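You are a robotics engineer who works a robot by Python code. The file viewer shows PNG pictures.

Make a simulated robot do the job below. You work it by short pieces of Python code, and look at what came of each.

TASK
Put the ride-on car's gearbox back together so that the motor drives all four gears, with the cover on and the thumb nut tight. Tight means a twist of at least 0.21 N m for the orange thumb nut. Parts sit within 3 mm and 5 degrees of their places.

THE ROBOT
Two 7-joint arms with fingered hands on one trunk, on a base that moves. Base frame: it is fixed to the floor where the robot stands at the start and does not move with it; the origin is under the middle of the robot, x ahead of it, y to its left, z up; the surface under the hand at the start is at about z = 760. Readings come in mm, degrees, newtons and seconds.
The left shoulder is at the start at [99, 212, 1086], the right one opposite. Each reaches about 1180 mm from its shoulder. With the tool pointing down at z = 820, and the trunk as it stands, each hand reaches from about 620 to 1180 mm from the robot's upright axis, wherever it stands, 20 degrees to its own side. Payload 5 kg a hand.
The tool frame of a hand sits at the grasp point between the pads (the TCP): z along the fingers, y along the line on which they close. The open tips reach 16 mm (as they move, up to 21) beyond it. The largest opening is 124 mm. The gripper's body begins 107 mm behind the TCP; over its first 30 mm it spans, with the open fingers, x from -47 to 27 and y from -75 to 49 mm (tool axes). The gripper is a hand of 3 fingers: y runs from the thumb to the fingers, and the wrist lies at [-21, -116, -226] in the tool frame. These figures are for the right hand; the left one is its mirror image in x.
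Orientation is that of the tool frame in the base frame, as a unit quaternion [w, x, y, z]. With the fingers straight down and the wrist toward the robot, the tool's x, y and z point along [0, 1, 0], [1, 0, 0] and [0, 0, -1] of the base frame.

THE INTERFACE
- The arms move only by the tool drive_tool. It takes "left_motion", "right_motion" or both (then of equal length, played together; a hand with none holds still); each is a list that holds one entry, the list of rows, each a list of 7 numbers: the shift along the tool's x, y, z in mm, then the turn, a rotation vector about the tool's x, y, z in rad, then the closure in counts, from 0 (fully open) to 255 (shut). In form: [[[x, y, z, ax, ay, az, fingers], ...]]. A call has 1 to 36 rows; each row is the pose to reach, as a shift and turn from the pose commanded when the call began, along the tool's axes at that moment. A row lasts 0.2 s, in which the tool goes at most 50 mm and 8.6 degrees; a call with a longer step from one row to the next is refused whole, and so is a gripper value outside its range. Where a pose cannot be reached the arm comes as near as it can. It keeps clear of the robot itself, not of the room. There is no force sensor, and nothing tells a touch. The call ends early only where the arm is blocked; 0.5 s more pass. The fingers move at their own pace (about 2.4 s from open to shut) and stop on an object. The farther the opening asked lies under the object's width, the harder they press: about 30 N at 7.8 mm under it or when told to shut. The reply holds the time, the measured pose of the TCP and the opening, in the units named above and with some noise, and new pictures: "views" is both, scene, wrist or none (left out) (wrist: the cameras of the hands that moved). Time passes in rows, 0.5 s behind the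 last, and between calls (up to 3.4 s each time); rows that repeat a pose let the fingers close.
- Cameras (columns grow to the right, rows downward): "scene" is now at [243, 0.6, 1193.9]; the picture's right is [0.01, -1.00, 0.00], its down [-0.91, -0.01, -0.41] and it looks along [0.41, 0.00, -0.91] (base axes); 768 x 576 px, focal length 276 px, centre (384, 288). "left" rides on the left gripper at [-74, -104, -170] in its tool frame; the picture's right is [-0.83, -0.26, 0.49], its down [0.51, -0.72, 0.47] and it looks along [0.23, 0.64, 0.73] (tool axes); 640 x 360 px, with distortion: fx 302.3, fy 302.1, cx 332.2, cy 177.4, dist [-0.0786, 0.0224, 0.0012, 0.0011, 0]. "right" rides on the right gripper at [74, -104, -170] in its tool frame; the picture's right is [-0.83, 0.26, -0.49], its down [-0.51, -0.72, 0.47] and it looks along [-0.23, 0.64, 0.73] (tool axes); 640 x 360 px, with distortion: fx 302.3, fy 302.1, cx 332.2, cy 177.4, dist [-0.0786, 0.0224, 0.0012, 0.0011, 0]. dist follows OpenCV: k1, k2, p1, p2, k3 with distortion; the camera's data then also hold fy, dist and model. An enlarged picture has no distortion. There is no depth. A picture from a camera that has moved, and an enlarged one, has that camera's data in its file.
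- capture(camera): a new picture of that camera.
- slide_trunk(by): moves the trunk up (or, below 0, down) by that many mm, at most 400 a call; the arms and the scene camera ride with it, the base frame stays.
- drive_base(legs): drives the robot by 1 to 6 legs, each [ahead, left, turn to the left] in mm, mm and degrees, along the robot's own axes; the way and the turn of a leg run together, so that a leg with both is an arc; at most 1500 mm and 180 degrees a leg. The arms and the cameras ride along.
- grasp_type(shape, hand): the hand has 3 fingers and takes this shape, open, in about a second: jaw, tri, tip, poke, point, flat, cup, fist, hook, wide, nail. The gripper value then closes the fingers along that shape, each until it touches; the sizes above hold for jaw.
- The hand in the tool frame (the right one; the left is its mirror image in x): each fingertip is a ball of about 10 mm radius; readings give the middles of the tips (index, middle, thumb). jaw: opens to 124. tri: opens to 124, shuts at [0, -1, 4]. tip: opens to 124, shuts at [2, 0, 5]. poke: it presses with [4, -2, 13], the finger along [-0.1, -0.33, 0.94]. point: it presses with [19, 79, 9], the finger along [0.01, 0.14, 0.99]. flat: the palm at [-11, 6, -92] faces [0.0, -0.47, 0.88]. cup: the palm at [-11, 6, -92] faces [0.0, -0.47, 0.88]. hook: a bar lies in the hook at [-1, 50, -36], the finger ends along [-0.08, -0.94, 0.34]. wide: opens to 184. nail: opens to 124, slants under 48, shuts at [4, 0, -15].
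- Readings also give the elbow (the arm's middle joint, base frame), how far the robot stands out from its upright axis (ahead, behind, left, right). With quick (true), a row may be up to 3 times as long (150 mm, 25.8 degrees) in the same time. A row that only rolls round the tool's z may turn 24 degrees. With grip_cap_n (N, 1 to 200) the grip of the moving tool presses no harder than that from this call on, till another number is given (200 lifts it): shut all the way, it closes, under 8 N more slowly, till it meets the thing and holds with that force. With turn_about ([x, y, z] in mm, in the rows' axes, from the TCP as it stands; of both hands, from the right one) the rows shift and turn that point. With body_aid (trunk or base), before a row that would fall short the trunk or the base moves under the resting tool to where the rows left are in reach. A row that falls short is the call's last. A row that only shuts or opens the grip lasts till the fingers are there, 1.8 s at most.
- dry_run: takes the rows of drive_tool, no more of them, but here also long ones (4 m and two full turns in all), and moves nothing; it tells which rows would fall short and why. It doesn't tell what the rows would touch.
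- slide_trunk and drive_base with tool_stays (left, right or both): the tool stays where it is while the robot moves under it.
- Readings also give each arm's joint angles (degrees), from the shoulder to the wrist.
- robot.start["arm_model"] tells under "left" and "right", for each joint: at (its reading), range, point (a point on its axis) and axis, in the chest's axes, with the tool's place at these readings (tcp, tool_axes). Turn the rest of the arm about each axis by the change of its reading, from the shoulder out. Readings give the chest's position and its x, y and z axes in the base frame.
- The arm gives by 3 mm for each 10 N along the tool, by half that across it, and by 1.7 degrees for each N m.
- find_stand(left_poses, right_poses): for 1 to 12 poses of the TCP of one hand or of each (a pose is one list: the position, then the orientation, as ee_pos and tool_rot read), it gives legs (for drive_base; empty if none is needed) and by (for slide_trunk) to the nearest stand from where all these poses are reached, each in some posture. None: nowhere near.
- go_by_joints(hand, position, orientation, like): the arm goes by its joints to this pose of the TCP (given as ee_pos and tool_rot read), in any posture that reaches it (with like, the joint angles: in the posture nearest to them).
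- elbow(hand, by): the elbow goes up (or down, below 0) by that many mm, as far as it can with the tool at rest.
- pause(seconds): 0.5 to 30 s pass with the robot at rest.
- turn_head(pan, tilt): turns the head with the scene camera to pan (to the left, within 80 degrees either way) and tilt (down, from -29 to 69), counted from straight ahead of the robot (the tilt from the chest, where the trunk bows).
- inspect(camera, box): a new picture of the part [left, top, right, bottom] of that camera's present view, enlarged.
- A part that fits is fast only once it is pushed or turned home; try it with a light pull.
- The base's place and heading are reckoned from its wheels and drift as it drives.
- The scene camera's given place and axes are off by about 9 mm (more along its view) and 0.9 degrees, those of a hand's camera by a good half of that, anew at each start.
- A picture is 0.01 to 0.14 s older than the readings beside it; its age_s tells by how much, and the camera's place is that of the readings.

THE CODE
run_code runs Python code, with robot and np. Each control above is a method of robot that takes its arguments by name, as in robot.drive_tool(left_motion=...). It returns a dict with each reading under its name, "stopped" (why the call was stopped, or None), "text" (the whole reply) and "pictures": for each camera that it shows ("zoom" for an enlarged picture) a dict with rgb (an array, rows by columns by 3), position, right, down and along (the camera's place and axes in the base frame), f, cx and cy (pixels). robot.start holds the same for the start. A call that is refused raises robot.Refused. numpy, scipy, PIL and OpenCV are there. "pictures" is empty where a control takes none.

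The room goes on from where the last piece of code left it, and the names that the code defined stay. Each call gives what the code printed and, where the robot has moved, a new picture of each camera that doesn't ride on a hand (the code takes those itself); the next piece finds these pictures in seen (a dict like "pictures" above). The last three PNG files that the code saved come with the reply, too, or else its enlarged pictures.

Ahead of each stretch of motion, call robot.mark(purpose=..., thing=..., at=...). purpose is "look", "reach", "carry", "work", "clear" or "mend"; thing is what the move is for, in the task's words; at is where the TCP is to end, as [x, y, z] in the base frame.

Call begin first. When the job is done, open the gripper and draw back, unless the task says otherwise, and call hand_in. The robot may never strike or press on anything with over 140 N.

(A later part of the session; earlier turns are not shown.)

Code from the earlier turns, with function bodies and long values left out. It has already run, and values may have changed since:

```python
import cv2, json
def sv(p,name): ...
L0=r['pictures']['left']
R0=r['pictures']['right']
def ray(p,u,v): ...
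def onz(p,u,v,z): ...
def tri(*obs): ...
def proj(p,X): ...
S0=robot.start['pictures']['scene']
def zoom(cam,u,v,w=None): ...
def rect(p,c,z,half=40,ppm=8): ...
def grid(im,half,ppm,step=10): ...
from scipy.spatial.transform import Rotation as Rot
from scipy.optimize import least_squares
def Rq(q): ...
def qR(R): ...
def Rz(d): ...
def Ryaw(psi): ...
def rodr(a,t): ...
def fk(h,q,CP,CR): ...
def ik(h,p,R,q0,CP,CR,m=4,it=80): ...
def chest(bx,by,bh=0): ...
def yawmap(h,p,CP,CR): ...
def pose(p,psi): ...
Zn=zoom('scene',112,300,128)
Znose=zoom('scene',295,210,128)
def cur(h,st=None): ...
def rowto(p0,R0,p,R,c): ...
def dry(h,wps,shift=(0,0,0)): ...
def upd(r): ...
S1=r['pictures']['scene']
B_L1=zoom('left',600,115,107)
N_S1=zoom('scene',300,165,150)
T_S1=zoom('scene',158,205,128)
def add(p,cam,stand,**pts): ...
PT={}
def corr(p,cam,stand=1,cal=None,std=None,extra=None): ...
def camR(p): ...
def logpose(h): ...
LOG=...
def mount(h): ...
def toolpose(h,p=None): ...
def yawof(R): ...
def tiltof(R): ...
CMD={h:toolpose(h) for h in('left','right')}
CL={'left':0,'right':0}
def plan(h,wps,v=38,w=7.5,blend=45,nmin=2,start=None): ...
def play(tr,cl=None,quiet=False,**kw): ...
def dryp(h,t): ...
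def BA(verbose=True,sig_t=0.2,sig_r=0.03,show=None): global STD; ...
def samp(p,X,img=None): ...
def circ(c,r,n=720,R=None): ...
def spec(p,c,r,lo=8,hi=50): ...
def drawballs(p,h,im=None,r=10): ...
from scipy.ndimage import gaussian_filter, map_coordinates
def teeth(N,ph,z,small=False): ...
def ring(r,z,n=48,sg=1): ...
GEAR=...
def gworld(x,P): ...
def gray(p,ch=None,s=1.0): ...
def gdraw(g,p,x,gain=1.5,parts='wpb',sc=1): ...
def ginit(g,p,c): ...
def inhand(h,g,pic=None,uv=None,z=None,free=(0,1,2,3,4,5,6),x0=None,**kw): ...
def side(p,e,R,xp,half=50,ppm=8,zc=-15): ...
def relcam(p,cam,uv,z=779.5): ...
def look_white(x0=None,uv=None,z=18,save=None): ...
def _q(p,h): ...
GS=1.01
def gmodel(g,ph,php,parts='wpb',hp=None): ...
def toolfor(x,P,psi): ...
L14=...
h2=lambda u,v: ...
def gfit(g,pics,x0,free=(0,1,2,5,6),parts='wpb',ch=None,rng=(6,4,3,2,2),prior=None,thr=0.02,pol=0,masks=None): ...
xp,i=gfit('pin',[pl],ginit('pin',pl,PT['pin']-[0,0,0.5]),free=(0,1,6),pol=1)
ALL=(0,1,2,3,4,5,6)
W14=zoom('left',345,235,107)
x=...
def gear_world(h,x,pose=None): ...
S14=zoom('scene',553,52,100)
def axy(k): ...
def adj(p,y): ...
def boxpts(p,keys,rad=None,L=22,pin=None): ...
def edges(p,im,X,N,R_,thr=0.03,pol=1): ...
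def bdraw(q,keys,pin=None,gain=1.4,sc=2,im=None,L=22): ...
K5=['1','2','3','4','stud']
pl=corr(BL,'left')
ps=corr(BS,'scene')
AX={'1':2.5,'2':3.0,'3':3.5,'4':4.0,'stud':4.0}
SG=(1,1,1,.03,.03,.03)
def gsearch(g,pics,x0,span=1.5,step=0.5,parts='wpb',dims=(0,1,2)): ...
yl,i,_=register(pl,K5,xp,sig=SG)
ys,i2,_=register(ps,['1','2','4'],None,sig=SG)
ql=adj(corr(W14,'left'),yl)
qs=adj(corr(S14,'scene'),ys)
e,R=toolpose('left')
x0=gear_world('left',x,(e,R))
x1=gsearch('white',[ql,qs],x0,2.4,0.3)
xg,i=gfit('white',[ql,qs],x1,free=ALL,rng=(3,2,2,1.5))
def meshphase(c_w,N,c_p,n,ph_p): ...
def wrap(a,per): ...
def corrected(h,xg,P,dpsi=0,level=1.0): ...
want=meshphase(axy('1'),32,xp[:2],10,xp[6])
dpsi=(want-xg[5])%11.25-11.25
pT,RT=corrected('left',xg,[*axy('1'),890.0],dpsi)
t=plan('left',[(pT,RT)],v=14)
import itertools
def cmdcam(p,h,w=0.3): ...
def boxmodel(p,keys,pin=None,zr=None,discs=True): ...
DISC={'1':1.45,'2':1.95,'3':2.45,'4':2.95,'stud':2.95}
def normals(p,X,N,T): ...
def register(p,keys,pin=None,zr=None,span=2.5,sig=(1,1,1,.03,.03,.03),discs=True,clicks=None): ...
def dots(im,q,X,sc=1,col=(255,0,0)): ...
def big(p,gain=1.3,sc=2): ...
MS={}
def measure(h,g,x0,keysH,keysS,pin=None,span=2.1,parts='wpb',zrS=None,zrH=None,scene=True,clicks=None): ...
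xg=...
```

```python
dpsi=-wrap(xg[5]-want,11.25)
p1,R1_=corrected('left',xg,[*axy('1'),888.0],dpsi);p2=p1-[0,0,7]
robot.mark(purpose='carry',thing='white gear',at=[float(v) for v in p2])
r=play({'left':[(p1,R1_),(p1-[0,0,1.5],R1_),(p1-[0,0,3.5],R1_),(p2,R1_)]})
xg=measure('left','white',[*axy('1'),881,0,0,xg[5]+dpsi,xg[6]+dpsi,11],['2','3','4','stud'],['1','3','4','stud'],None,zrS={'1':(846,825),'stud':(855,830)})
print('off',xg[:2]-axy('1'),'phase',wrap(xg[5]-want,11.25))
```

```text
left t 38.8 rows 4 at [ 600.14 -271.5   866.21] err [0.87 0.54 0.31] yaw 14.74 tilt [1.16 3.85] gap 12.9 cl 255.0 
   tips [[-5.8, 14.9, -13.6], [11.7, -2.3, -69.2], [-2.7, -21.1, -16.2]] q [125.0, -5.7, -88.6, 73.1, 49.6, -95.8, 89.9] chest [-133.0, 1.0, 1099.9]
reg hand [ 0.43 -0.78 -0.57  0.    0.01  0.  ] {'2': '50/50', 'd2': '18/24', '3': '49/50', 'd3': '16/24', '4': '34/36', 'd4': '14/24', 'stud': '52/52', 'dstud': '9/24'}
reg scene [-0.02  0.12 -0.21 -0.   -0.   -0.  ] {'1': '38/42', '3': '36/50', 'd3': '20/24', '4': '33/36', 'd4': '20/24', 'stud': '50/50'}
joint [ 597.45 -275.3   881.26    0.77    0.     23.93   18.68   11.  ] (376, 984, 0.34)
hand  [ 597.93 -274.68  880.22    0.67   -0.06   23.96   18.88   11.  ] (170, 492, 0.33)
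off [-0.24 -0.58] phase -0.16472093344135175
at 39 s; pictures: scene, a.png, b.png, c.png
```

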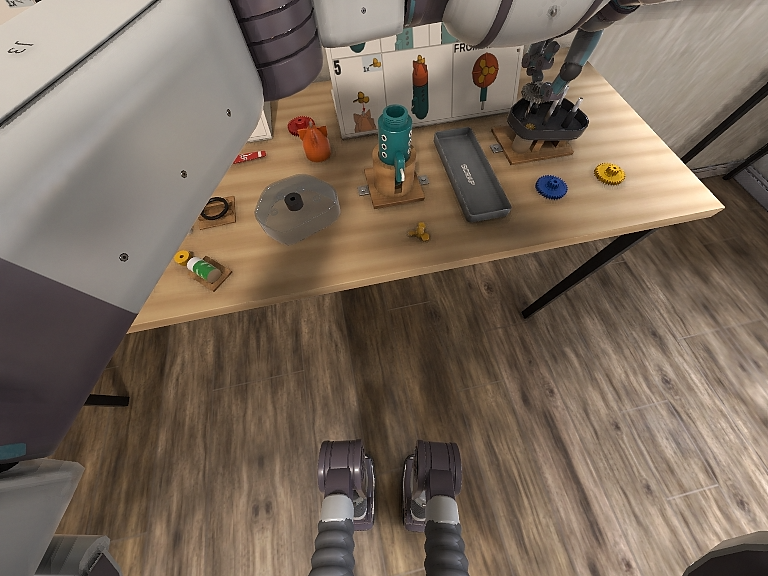

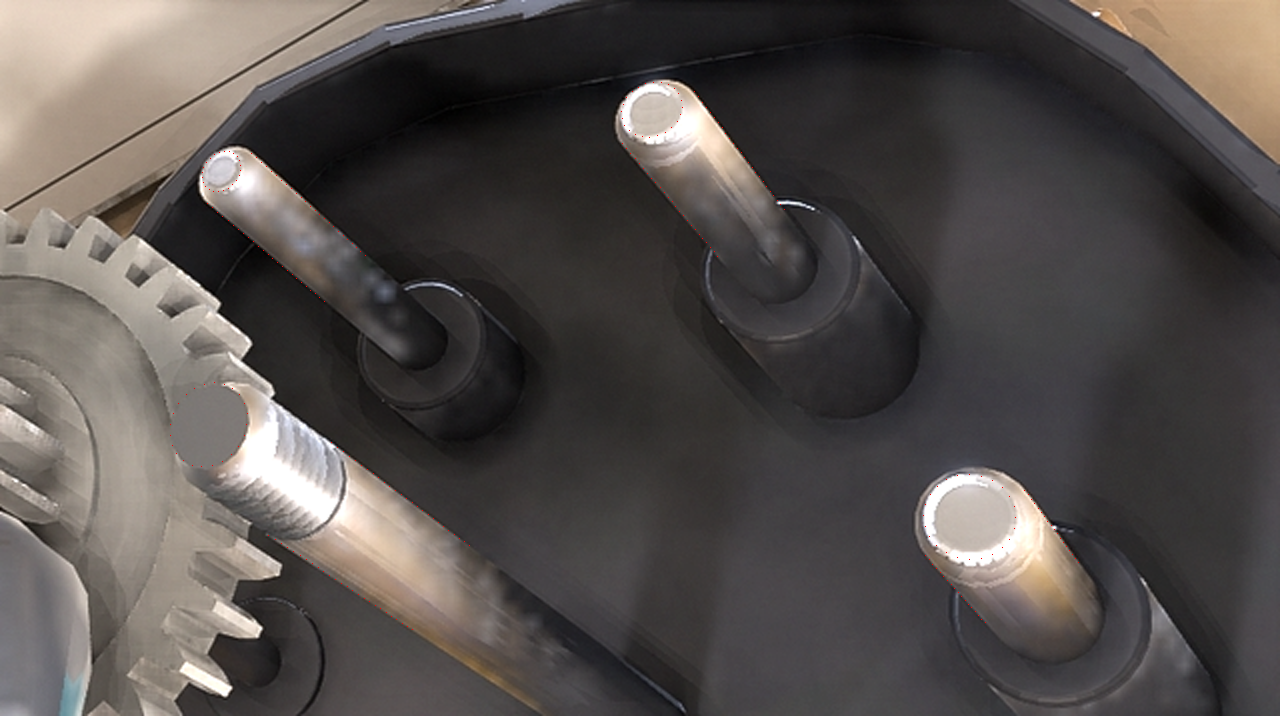

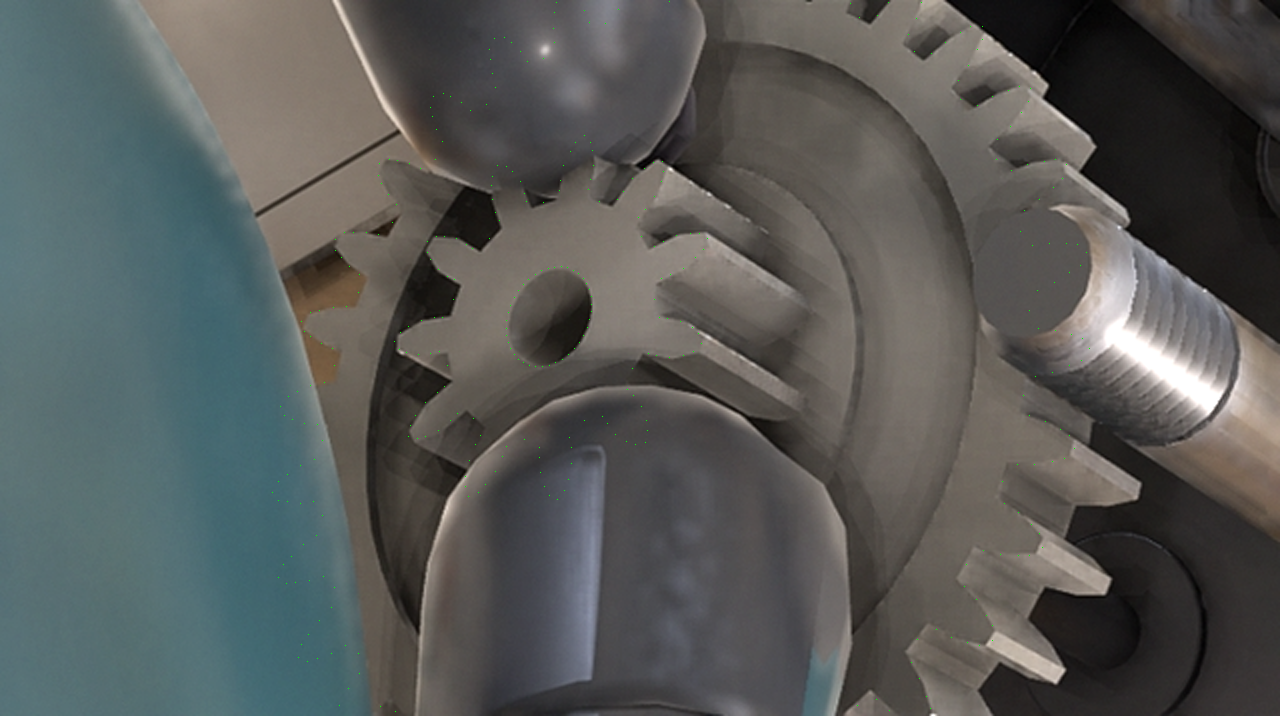

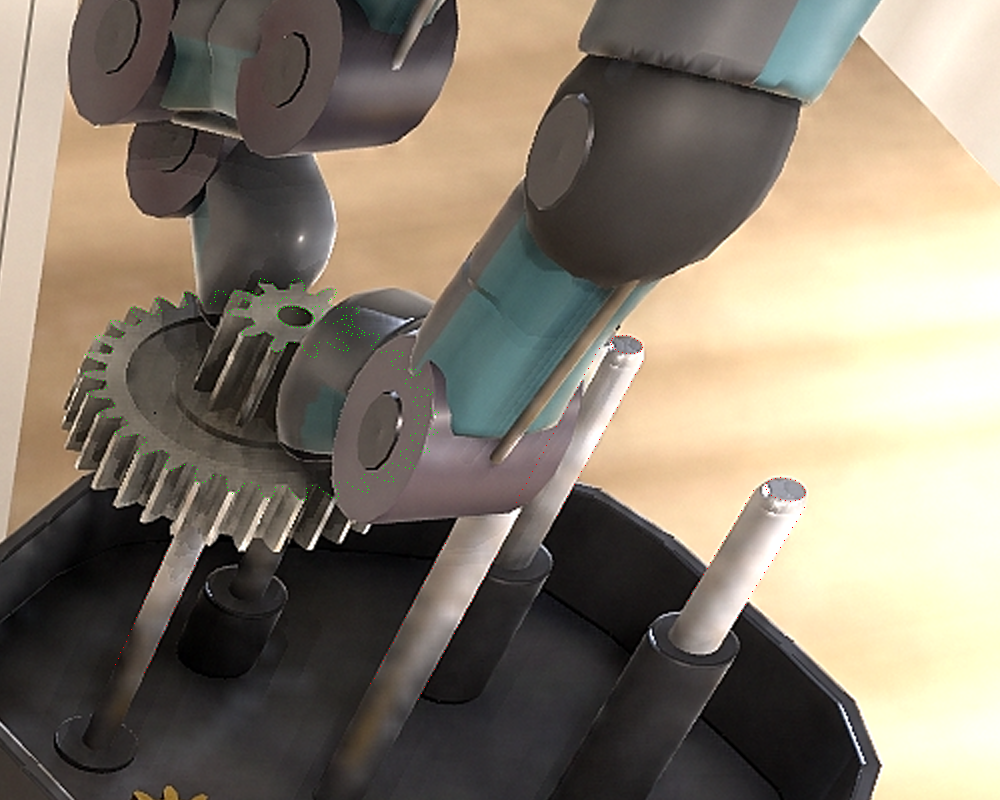

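```python
qs=MS['q'][1];e,R=CMD['left']
def intool(q,uv,axis,val):
    o,d=ray(q,*uv);o=R.T@(o-e);d=R.T@d;return o+d*(val-o[axis])/d[axis]
c2=lambda u,v:((u+250)/2,(v+200)/2)
for xv in (20,23,26): print('DIP cap',intool(qs,c2(305,68),0,xv),'PIP cap',intool(qs,c2(128,35),0,xv),'DIP rim bottom',intool(qs,c2(287,156),0,xv))
K=zoom('left',290,195,128);qk=dict(K);qk=cmdcam(K,'left')
im=big(K,1.8)
for dz in (0,10,20,25,30,35):
    c=np.r_[xg[:2],xg[2]+dz];print(dz,R.T@(c-e));dots(im,qk,circ(c,2.5,60),2,(0,255,0))
sv({'rgb':im},'a.png')
Sk=corr(zoom('scene',548,70,64),'scene');im=big(Sk,1.5,1)
for dz in (0,10,20,25,30,35): dots(im,Sk,circ(np.r_[xg[:2],xg[2]+dz],2.5,60),1,(0,255,0))
sv({'rgb':im},'b.png')
Rk=corr(zoom('right',243,85,107),'right');im=big(Rk,1.8)
for dz in (0,10,20,25,30,35): dots(im,Rk,circ(np.r_[xg[:2],xg[2]+dz],2.5,60),2,(0,255,0))
sv({'rgb':im},'c.png')
```

```text
DIP cap [ 20.    -2.99 -51.28] PIP cap [ 20.    36.79 -35.36] DIP rim bottom [ 20.    -8.09 -42.64]
DIP cap [ 23.    -6.39 -53.24] PIP cap [ 23.    33.1  -37.43] DIP rim bottom [ 23.   -11.45 -44.66]
DIP cap [ 26.    -9.79 -55.2 ] PIP cap [ 26.    29.41 -39.51] DIP rim bottom [ 26.   -14.81 -46.68]
0 [ -1.78  -2.07 -15.57]
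10 [ -1.2   -1.74 -25.55]
20 [ -0.61  -1.4  -35.53]
25 [ -0.32  -1.23 -40.51]
30 [ -0.03  -1.06 -45.5 ]
35 [  0.26  -0.9  -50.49]
at 39 s; pictures: a.png, b.png, c.png
```

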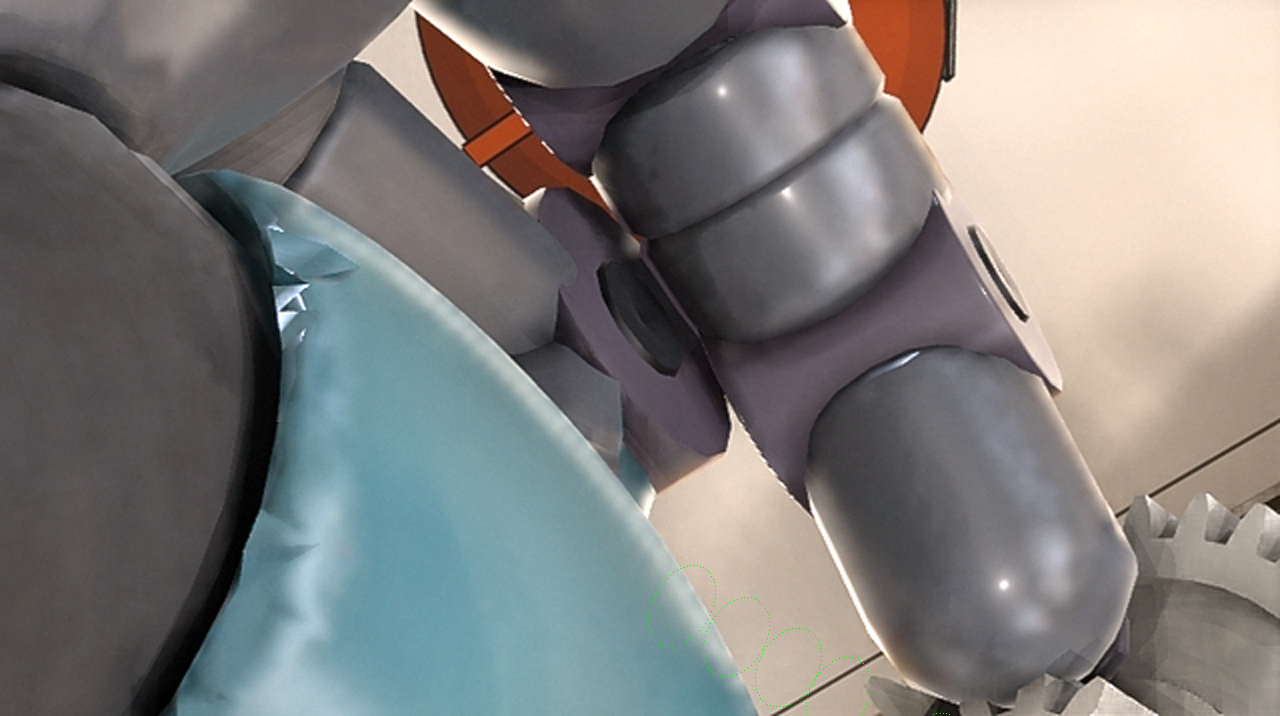

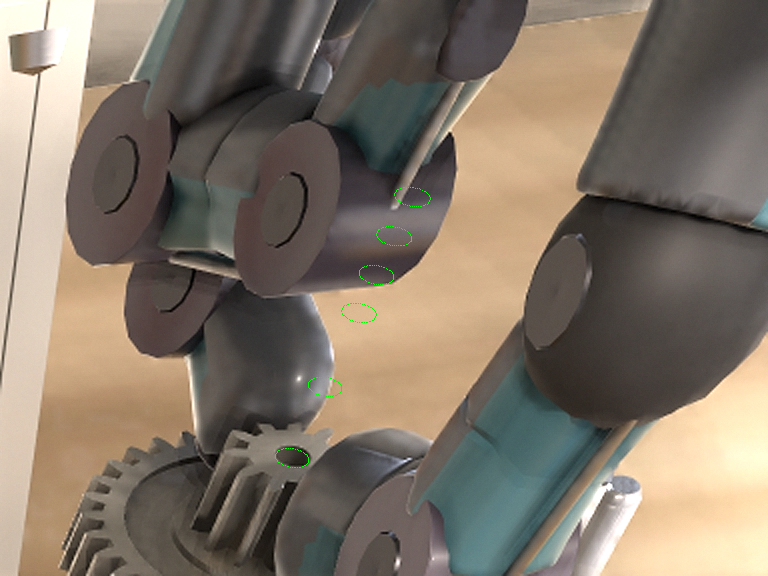

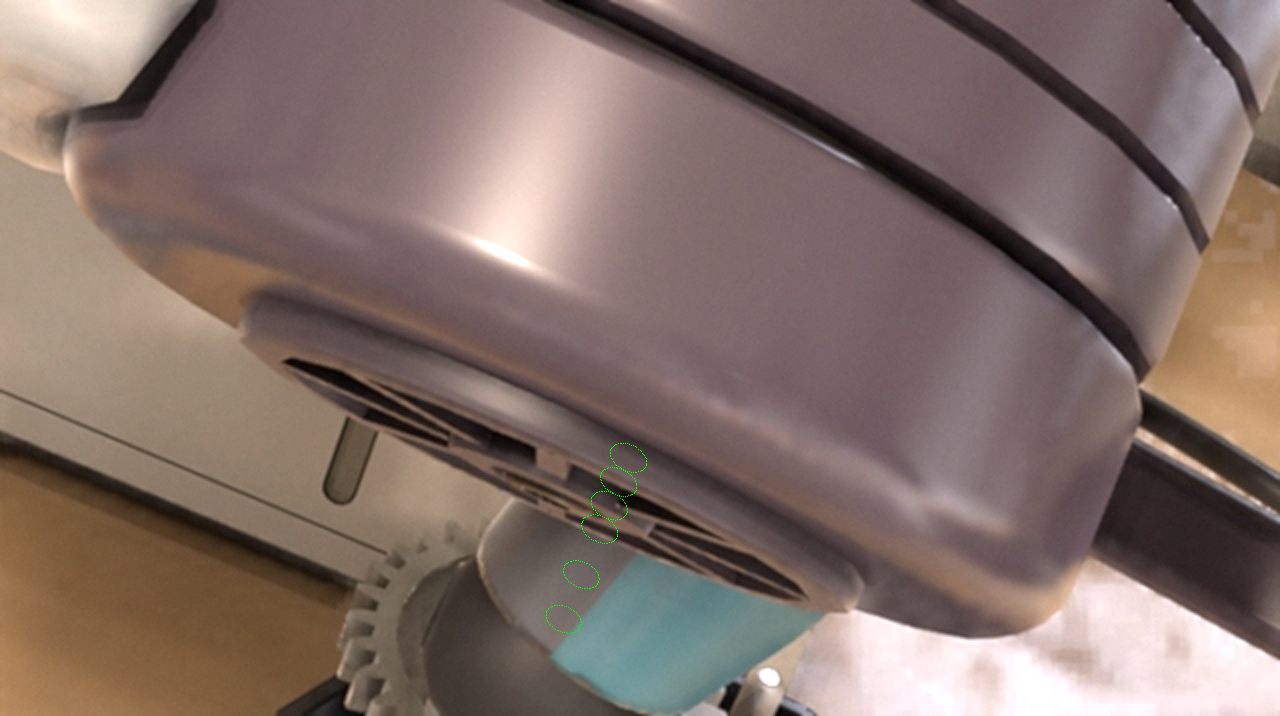

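```python
dpsi=-wrap(xg[5]-want,11.25)
p1,R1_=corrected('left',xg,[*(axy('1')*0.8+xg[:2]*0.2),843.2],dpsi,level=1.5)
t=plan('left',[(p1,R1_)],v=7)
robot.mark(purpose='carry',thing='white gear',at=[float(v) for v in p1])
r=play({'left':t})
xg=measure('left','white',[*axy('1'),843.2,0,0,xg[5]+dpsi,xg[6]+dpsi,11],['2','3','4'],['3','4'],None)
print('off',xg[:2]-axy('1'),'phase',wrap(xg[5]-want,11.25))
```

```text
left t 40.8 rows 8 at [ 599.62 -270.8   826.8 ] err [ 0.16  1.09 -0.97] yaw 14.81 tilt [0.99 2.91] gap 13.3 cl 255.0 
   tips [[-5.8, 14.9, -13.6], [12.4, -2.4, -71.1], [-2.7, -19.9, -16.7]] q [123.1, -5.1, -90.4, 73.8, 48.4, -93.5, 92.0] chest [-131.3, 1.9, 1096.9]
reg hand [ 0.   -0.97 -1.26 -0.    0.   -0.01] {'2': '49/50', 'd2': '20/24', '3': '46/50', 'd3': '20/24', '4': '35/36', 'd4': '15/24'}
reg scene [-0.16  0.13 -0.05 -0.    0.    0.  ] {'3': '8/50', 'd3': '0/24', '4': '34/36', 'd4': '19/24'}
joint [ 597.53 -274.55  841.83   -0.65    0.33   24.55   19.59   11.  ] (392, 984, 0.27)
hand  [ 597.77 -274.3   841.44   -0.45    0.39   24.56   19.5    11.  ] (148, 492, 0.24)
off [-0.16  0.18] phase 0.4574605079860561
at 41 s; pictures: scene, a.png, b.png, c.png
```

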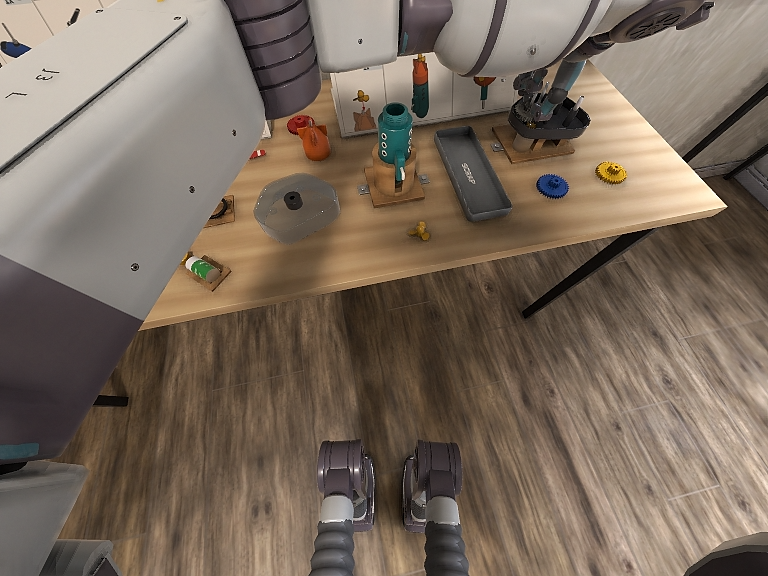

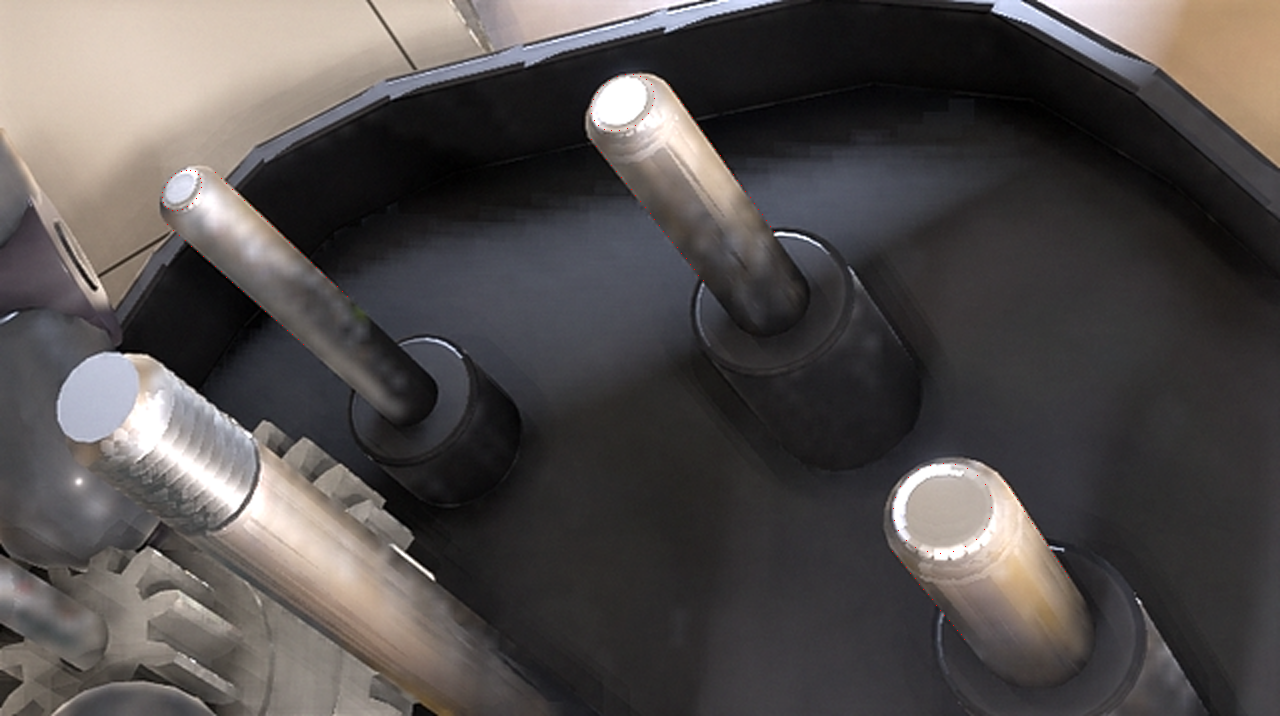

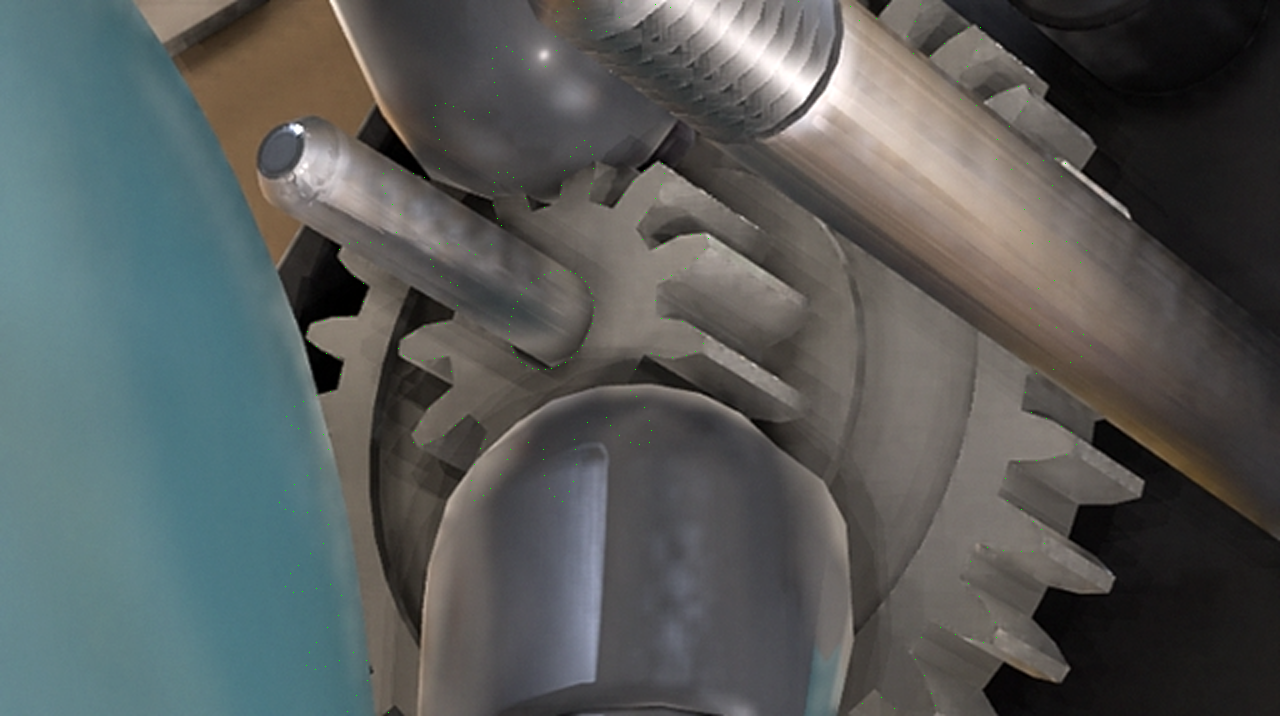

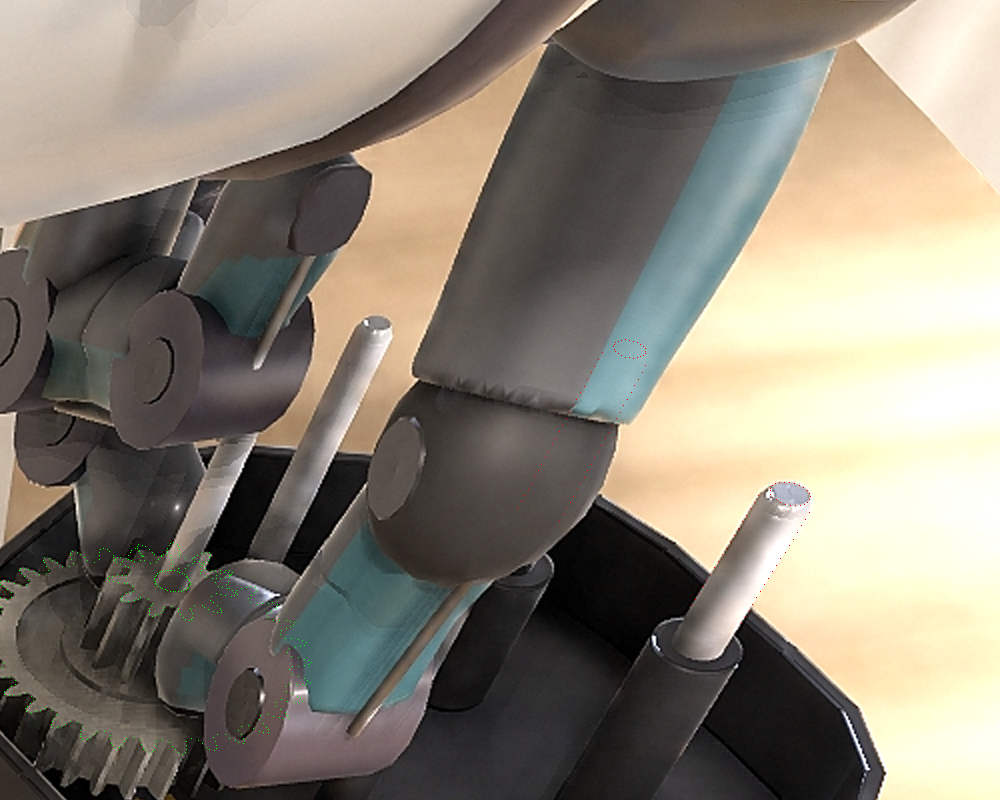

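```python
p1,R1_=corrected('left',xg,[*xg[:2],xg[2]-2.0],-0.45,level=0)
robot.mark(purpose='carry',thing='white gear',at=[float(v) for v in p1])
r=play({'left':[(p1+[0,0,1.6],R1_),(p1+[0,0,.8],R1_),(p1,R1_)]})
p2=p1+R1_@np.array([1.5,0,0])
robot.mark(purpose='clear',thing='white gear',at=[float(v) for v in p2])
r=play({'left':[(p1,R1_),(p2,R1_),(p2,R1_)]},{'left':[195,195,195]})
xg=measure('left','white',[*axy('1'),832.2,0,0,xg[5]-.45,xg[6]-.45,11],['2','3','4'],['4'],None)
print('off',xg[:2]-axy('1'),'phase',wrap(xg[5]-want,11.25))
```

```text
left t 41.8 rows 3 at [ 598.5  -271.73  823.68] err [-0.98  0.18 -2.1 ] yaw 14.39 tilt [1.12 2.24] gap 13.3 cl 255.0 
   tips [[-5.8, 14.9, -13.6], [12.4, -2.4, -71.1], [-3.3, -20.4, -16.3]] q [122.8, -4.8, -90.3, 74.1, 48.1, -92.9, 92.0] chest [-131.2, 2.1, 1096.9]
left t 43.6 rows 3 at [ 598.8  -269.51  823.83] err [-0.3   0.94 -2.  ] yaw 14.29 tilt [1.15 2.3 ] gap 30.3 cl 195.0 
   tips [[-3.6, 24.5, -15.2], [11.4, -3.8, -57.3], [-3.5, -26.7, -17.9]] q [122.7, -4.6, -90.3, 74.6, 48.1, -93.0, 92.0] chest [-131.4, 1.9, 1096.9]
reg hand [-0.86 -0.27 -1.28 -0.    0.   -0.01] {'2': '48/50', 'd2': '21/24', '3': '46/50', 'd3': '15/24', '4': '35/36', 'd4': '16/24'}
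reg scene [-0.05  0.14 -0.3   0.   -0.   -0.  ] {'4': '32/36', 'd4': '21/24'}
joint [ 597.94 -274.56  832.25    0.     -0.     24.32   19.27   11.  ] (484, 984, 0.25)
hand  [ 598.16 -274.28  831.77    0.05   -0.11   24.32   19.3    11.  ] (222, 492, 0.27)
off [0.26 0.17] phase 0.22681067083543383
at 44 s; pictures: scene, a.png, b.png, c.png
```

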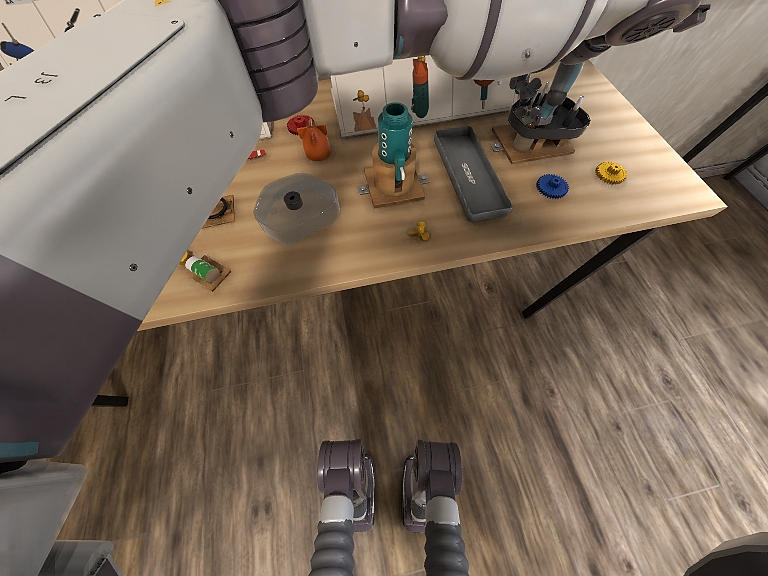

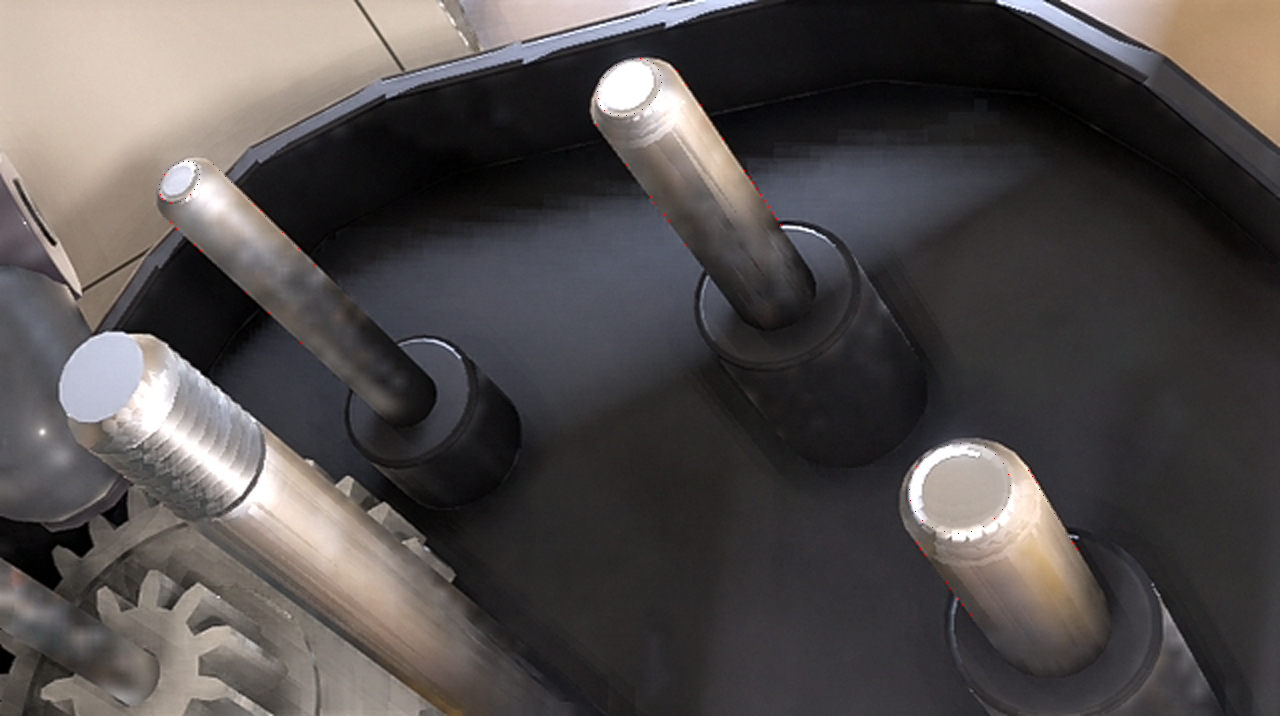

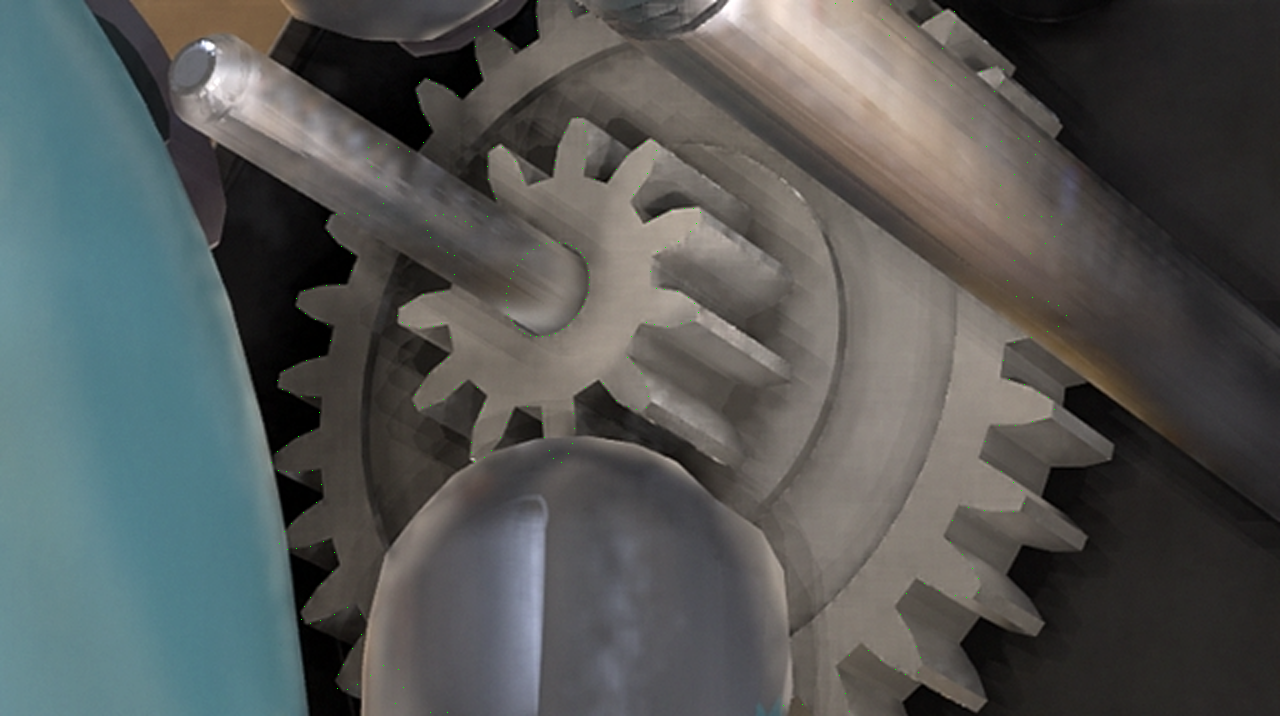

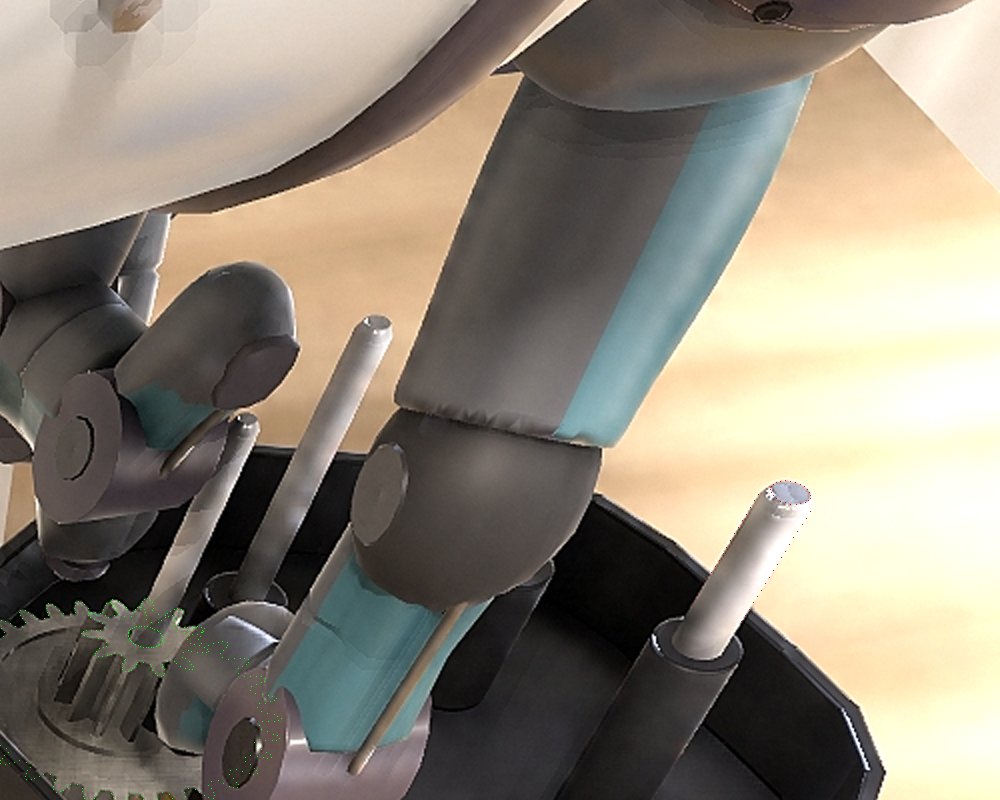

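```python
GW={'white':xg.copy()}
e,R=CMD['left']
Lk=cmdcam(zoom('left',280,265,330),'left');Sk=corr(zoom('scene',560,85,110),'scene')
a=big(Lk,1.5);b=big(Sk,1.3,1)
for q_,im,sc in((Lk,a,2),(Sk,b,1)):
    for z in (-20,-40,-60,-80,-100):
        for y in (-30,-40,-50,-60):
            pass
sv({'rgb':a},'a.png');sv({'rgb':b},'b.png')
Rk=corr(zoom('right',260,70,220),'right');sv({'rgb':big(Rk,1.5)},'c.png')
```

```text
at 44 s; pictures: a.png, b.png, c.png
```

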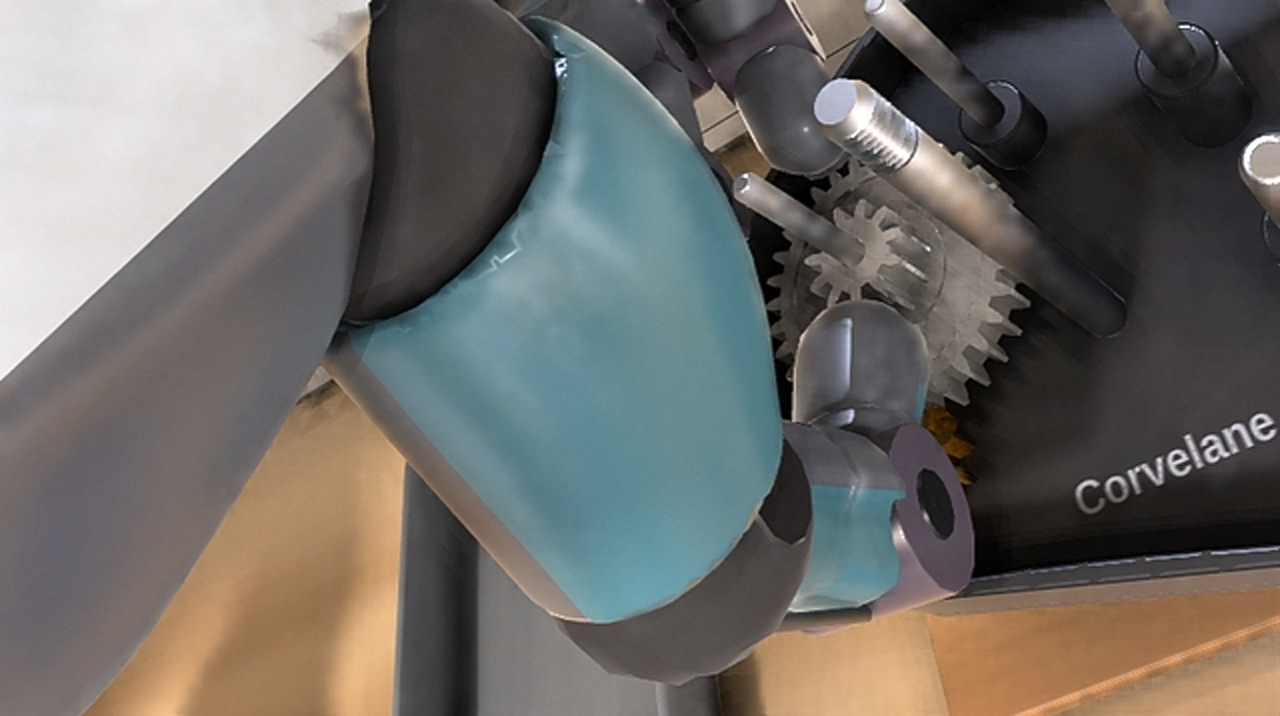

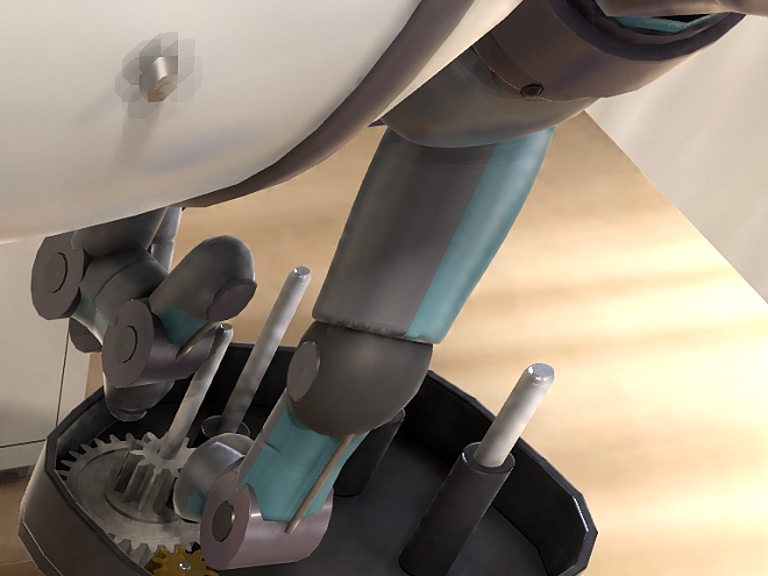

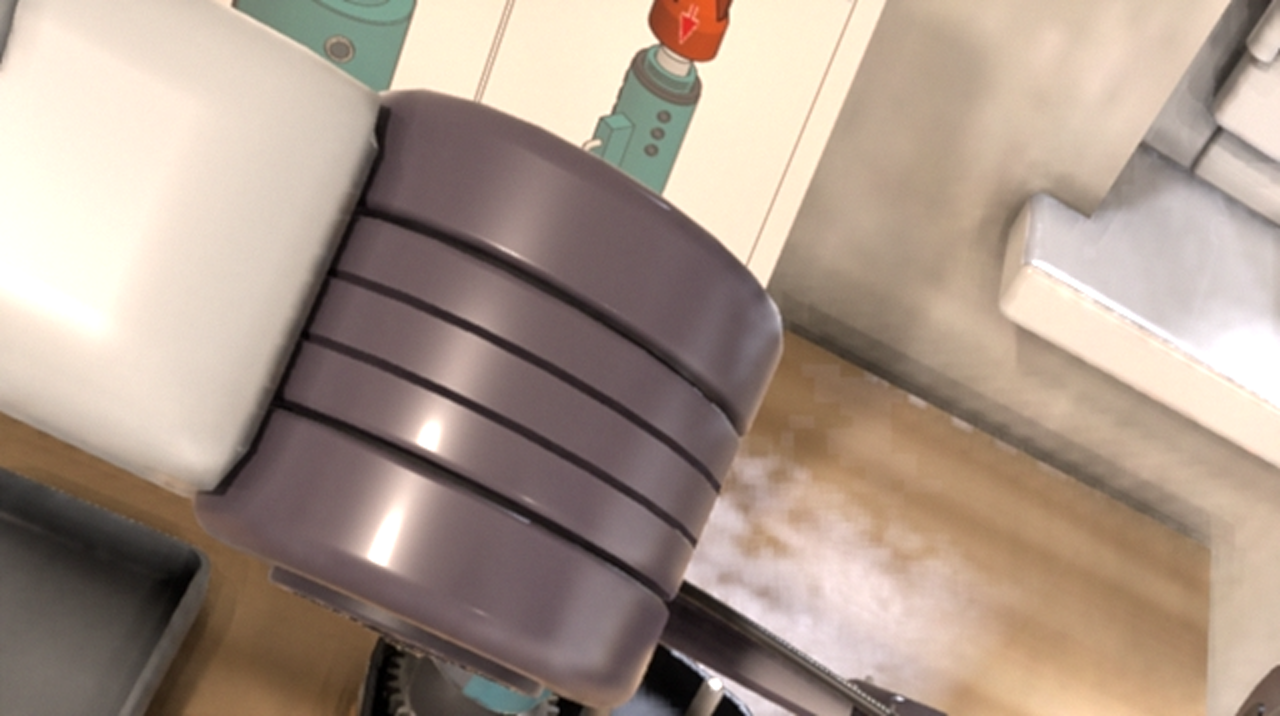

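```python
for nm,u1,u2,rp in (('IP',(880,520),(268,513),None),('MCP',(675,545),(362,368),135),('CMC?',(410,150),(490,40),170),('tip',(862,367),(218,478),67)):
    X,res=tri((Lk,u1[0]/2,u1[1]/2),(Sk,*u2));d=(X-Lk['position'])@Lk['along'];print(nm,R.T@(X-e),res,'radius',None if rp is None else rp/2/Lk['f']*d)
for xv in (-12,-14,-16): print('IP cap -x',intool(Lk,(935/2,503/2),0,xv),'MCP cap -x',intool(Lk,(787/2,490/2),0,xv))
for xv in (8,10,12): print('IP cap +x',intool(Sk,(223,521),0,xv),'MCP cap +x',intool(Sk,(303,371),0,xv))
print('stud top in tool',R.T@(PT['stud']-e))
```

```text
IP [ -1.63 -50.73 -22.48] [0.1, 0.1] radius None
MCP [  3.43 -58.12 -66.04] [0.7, 0.7] radius 15.218029602203075
CMC? [  -8.13  -31.91 -118.14] [2.4, 2.4] radius 15.46129146942131
tip [ -2.76 -25.76 -15.83] [0.4, 0.4] radius 10.959108852819908
IP cap -x [-12.   -52.86 -26.22] MCP cap -x [-12.   -57.73 -66.91]
IP cap -x [-14.   -54.43 -31.25] MCP cap -x [-14.   -59.13 -70.58]
IP cap -x [-16.   -56.   -36.29] MCP cap -x [-16.   -60.53 -74.24]
IP cap +x [  8.   -47.21 -18.99] MCP cap +x [  8.   -46.   -57.84]
IP cap +x [ 10.   -49.26 -20.65] MCP cap +x [ 10.   -48.05 -59.31]
IP cap +x [ 12.   -51.3  -22.31] MCP cap +x [ 12.   -50.11 -60.78]
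stud top in tool [-35.06 -23.44 -75.87]
at 44 s; pictures: none, as the robot has not moved
```

```python
print('digit 4',tri((corr(S0,'scene',0),507,9),(corr(R0,'right',0),183,15),(corr(L0,'left',0),548,68)))
print('top right corner',tri((corr(R0,'right',0),267,20),(corr(L14,'left'),309,0)))
print('right bottom corner',tri((corr(B_L1,'left'),205,46),(corr(S0,'scene',0),535,174),(corr(R0,'right',0),201,192)))
print('left poster corner',tri((corr(N_S1,'scene'),239,147),(corr(Znose,'scene',0),126,295)))
print('left poster edge', onz(corr(S0,'scene',0),20,250,764))
print('skid end',tri((corr(Zn,'scene',0),432,314),(corr(T_S1,'scene'),414,286)),'strut foot',tri((corr(Zn,'scene',0),325,333),(corr(T_S1,'scene'),331,298)))
print('boom root',tri((corr(Zn,'scene',0),282,104),(corr(T_S1,'scene'),318,68)),'stab',tri((corr(Zn,'scene',0),519,128),(corr(T_S1,'scene'),514,82)))
print('mast collar',tri((corr(S0,'scene',0),42,269),(corr(S1,'scene'),103,161)),'white cap',tri((corr(Zn,'scene',0),540,517),(corr(T_S1,'scene'),528,409)))
print(PT['nut'],PT['red'],PT['cover'])
```

```text
digit 4 (array([ 803.57, -168.89,  989.54]), [1.5, 1.2, 0.9])
top right corner (array([ 936.33, -234.03,  967.42]), [8.3, 8.3])
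right bottom corner (array([ 704.51, -296.59,  765.34]), [3.1, 1.7, 1.5])
left poster corner (array([610.34, 277.95, 762.06]), [0.0, 0.0])
left poster edge [516.32 692.37 764.  ]
skid end (array([410.94, 460.99, 762.11]), [0.6, 0.6]) strut foot (array([403.9 , 485.42, 764.61]), [0.0, 0.0])
boom root (array([445.03, 459.18, 822.47]), [0.3, 0.3]) stab (array([438.4 , 394.46, 822.88]), [0.1, 0.1])
mast collar (array([431.92, 508.56, 848.6 ]), [1.8, 1.8]) white cap (array([349.65, 393.02, 776.51]), [0.0, 0.0])
[389.46 459.15 772.67] [650.04 214.5  778.54] [378.26 176.65 817.53]
at 44 s; pictures: none, as the robot has not moved
```

```python
p0,R0_=CMD['left']
red=PT['red'].copy();yel=PT['yellow'].copy()
hovL=red-Rz(0)@np.array([-0.3,-2.5,0]);hovL[2]=826
tl=plan('left',[(p0+[0,0,85],R0_),((590,-120,950),5),((605,170,950),0),((hovL[0],hovL[1],900),0),(hovL,0)],v=36,blend=40)
CMD['right']=(np.mean([l[1] for l in LOG if l[0]=='right'][1:]+[cur('right')[0]],0),cur('right')[1])
hovR=yel-Rz(49)@np.array([-0.3,2.5,0]);hovR[2]=822
tr=plan('right',[((hovR[0]-10,hovR[1],900),45),(hovR,49)],v=30)
tr=[CMD['right']]*(len(tl)-len(tr))+tr
print(len(tl),len(tr),CMD['right'][0])
if dryp('left',tl) and dryp('right',tr):
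    robot.mark(purpose='clear',thing='white gear',at=[float(v) for v in tl[4][0]])
    k=6
    r=play({'left':tl[:k]},quiet=True) if False else None
    r=upd(robot.grasp_type(shape='nail',hand='right'));CL['right']=0
    robot.mark(purpose='reach',thing='yellow gear',at=[float(v) for v in hovR])
    n=len(tl)
    r=play({'left':tl,'right':tr},{'left':[195]*6+[186],'right':[0]*(n-14)+list(np.linspace(20,188,10))},grip_cap_n=12)
    R15=robot.capture(camera='right')['pictures']['right']; sv(R15,'a.png')
    L15=robot.capture(camera='left')['pictures']['left']; sv(L15,'b.png')
    sv(zoom('scene',548,115,100),'c.png')
```

```text
22 22 [ 348.85 -425.95 1099.4 ]
dry 22 every row is in reach
dry 22 every row is in reach
left t 49.5 rows 22 at [649.21 216.27 822.95] err [-1.13 -0.73 -3.05] yaw -0.05 tilt [-0.12 -0.  ] gap 33.7 cl 186.0 
   tips [[-4.0, 26.8, -14.8], [11.4, -3.8, -57.3], [-2.9, -27.0, -17.1]] q [120.3, 49.1, -86.6, 99.0, 56.2, -66.7, 56.0] chest [-131.8, 1.6, 1099.0]
right t 49.5 rows 22 at [ 500.41 -455.88  822.38] err [ 2.17 -0.46  0.38] yaw 48.91 tilt [ 0.3  -0.07] gap 33.5 cl 188.0 
   tips [[4.5, 26.7, -15.0], [-13.2, -4.2, -56.9], [3.2, -28.5, -15.4]] q [-9.5, 108.7, 29.9, 98.6, 128.0, -41.4, -46.2] chest [-131.8, 1.6, 1099.0]
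at 50 s; pictures: scene, a.png, b.png, c.png
```

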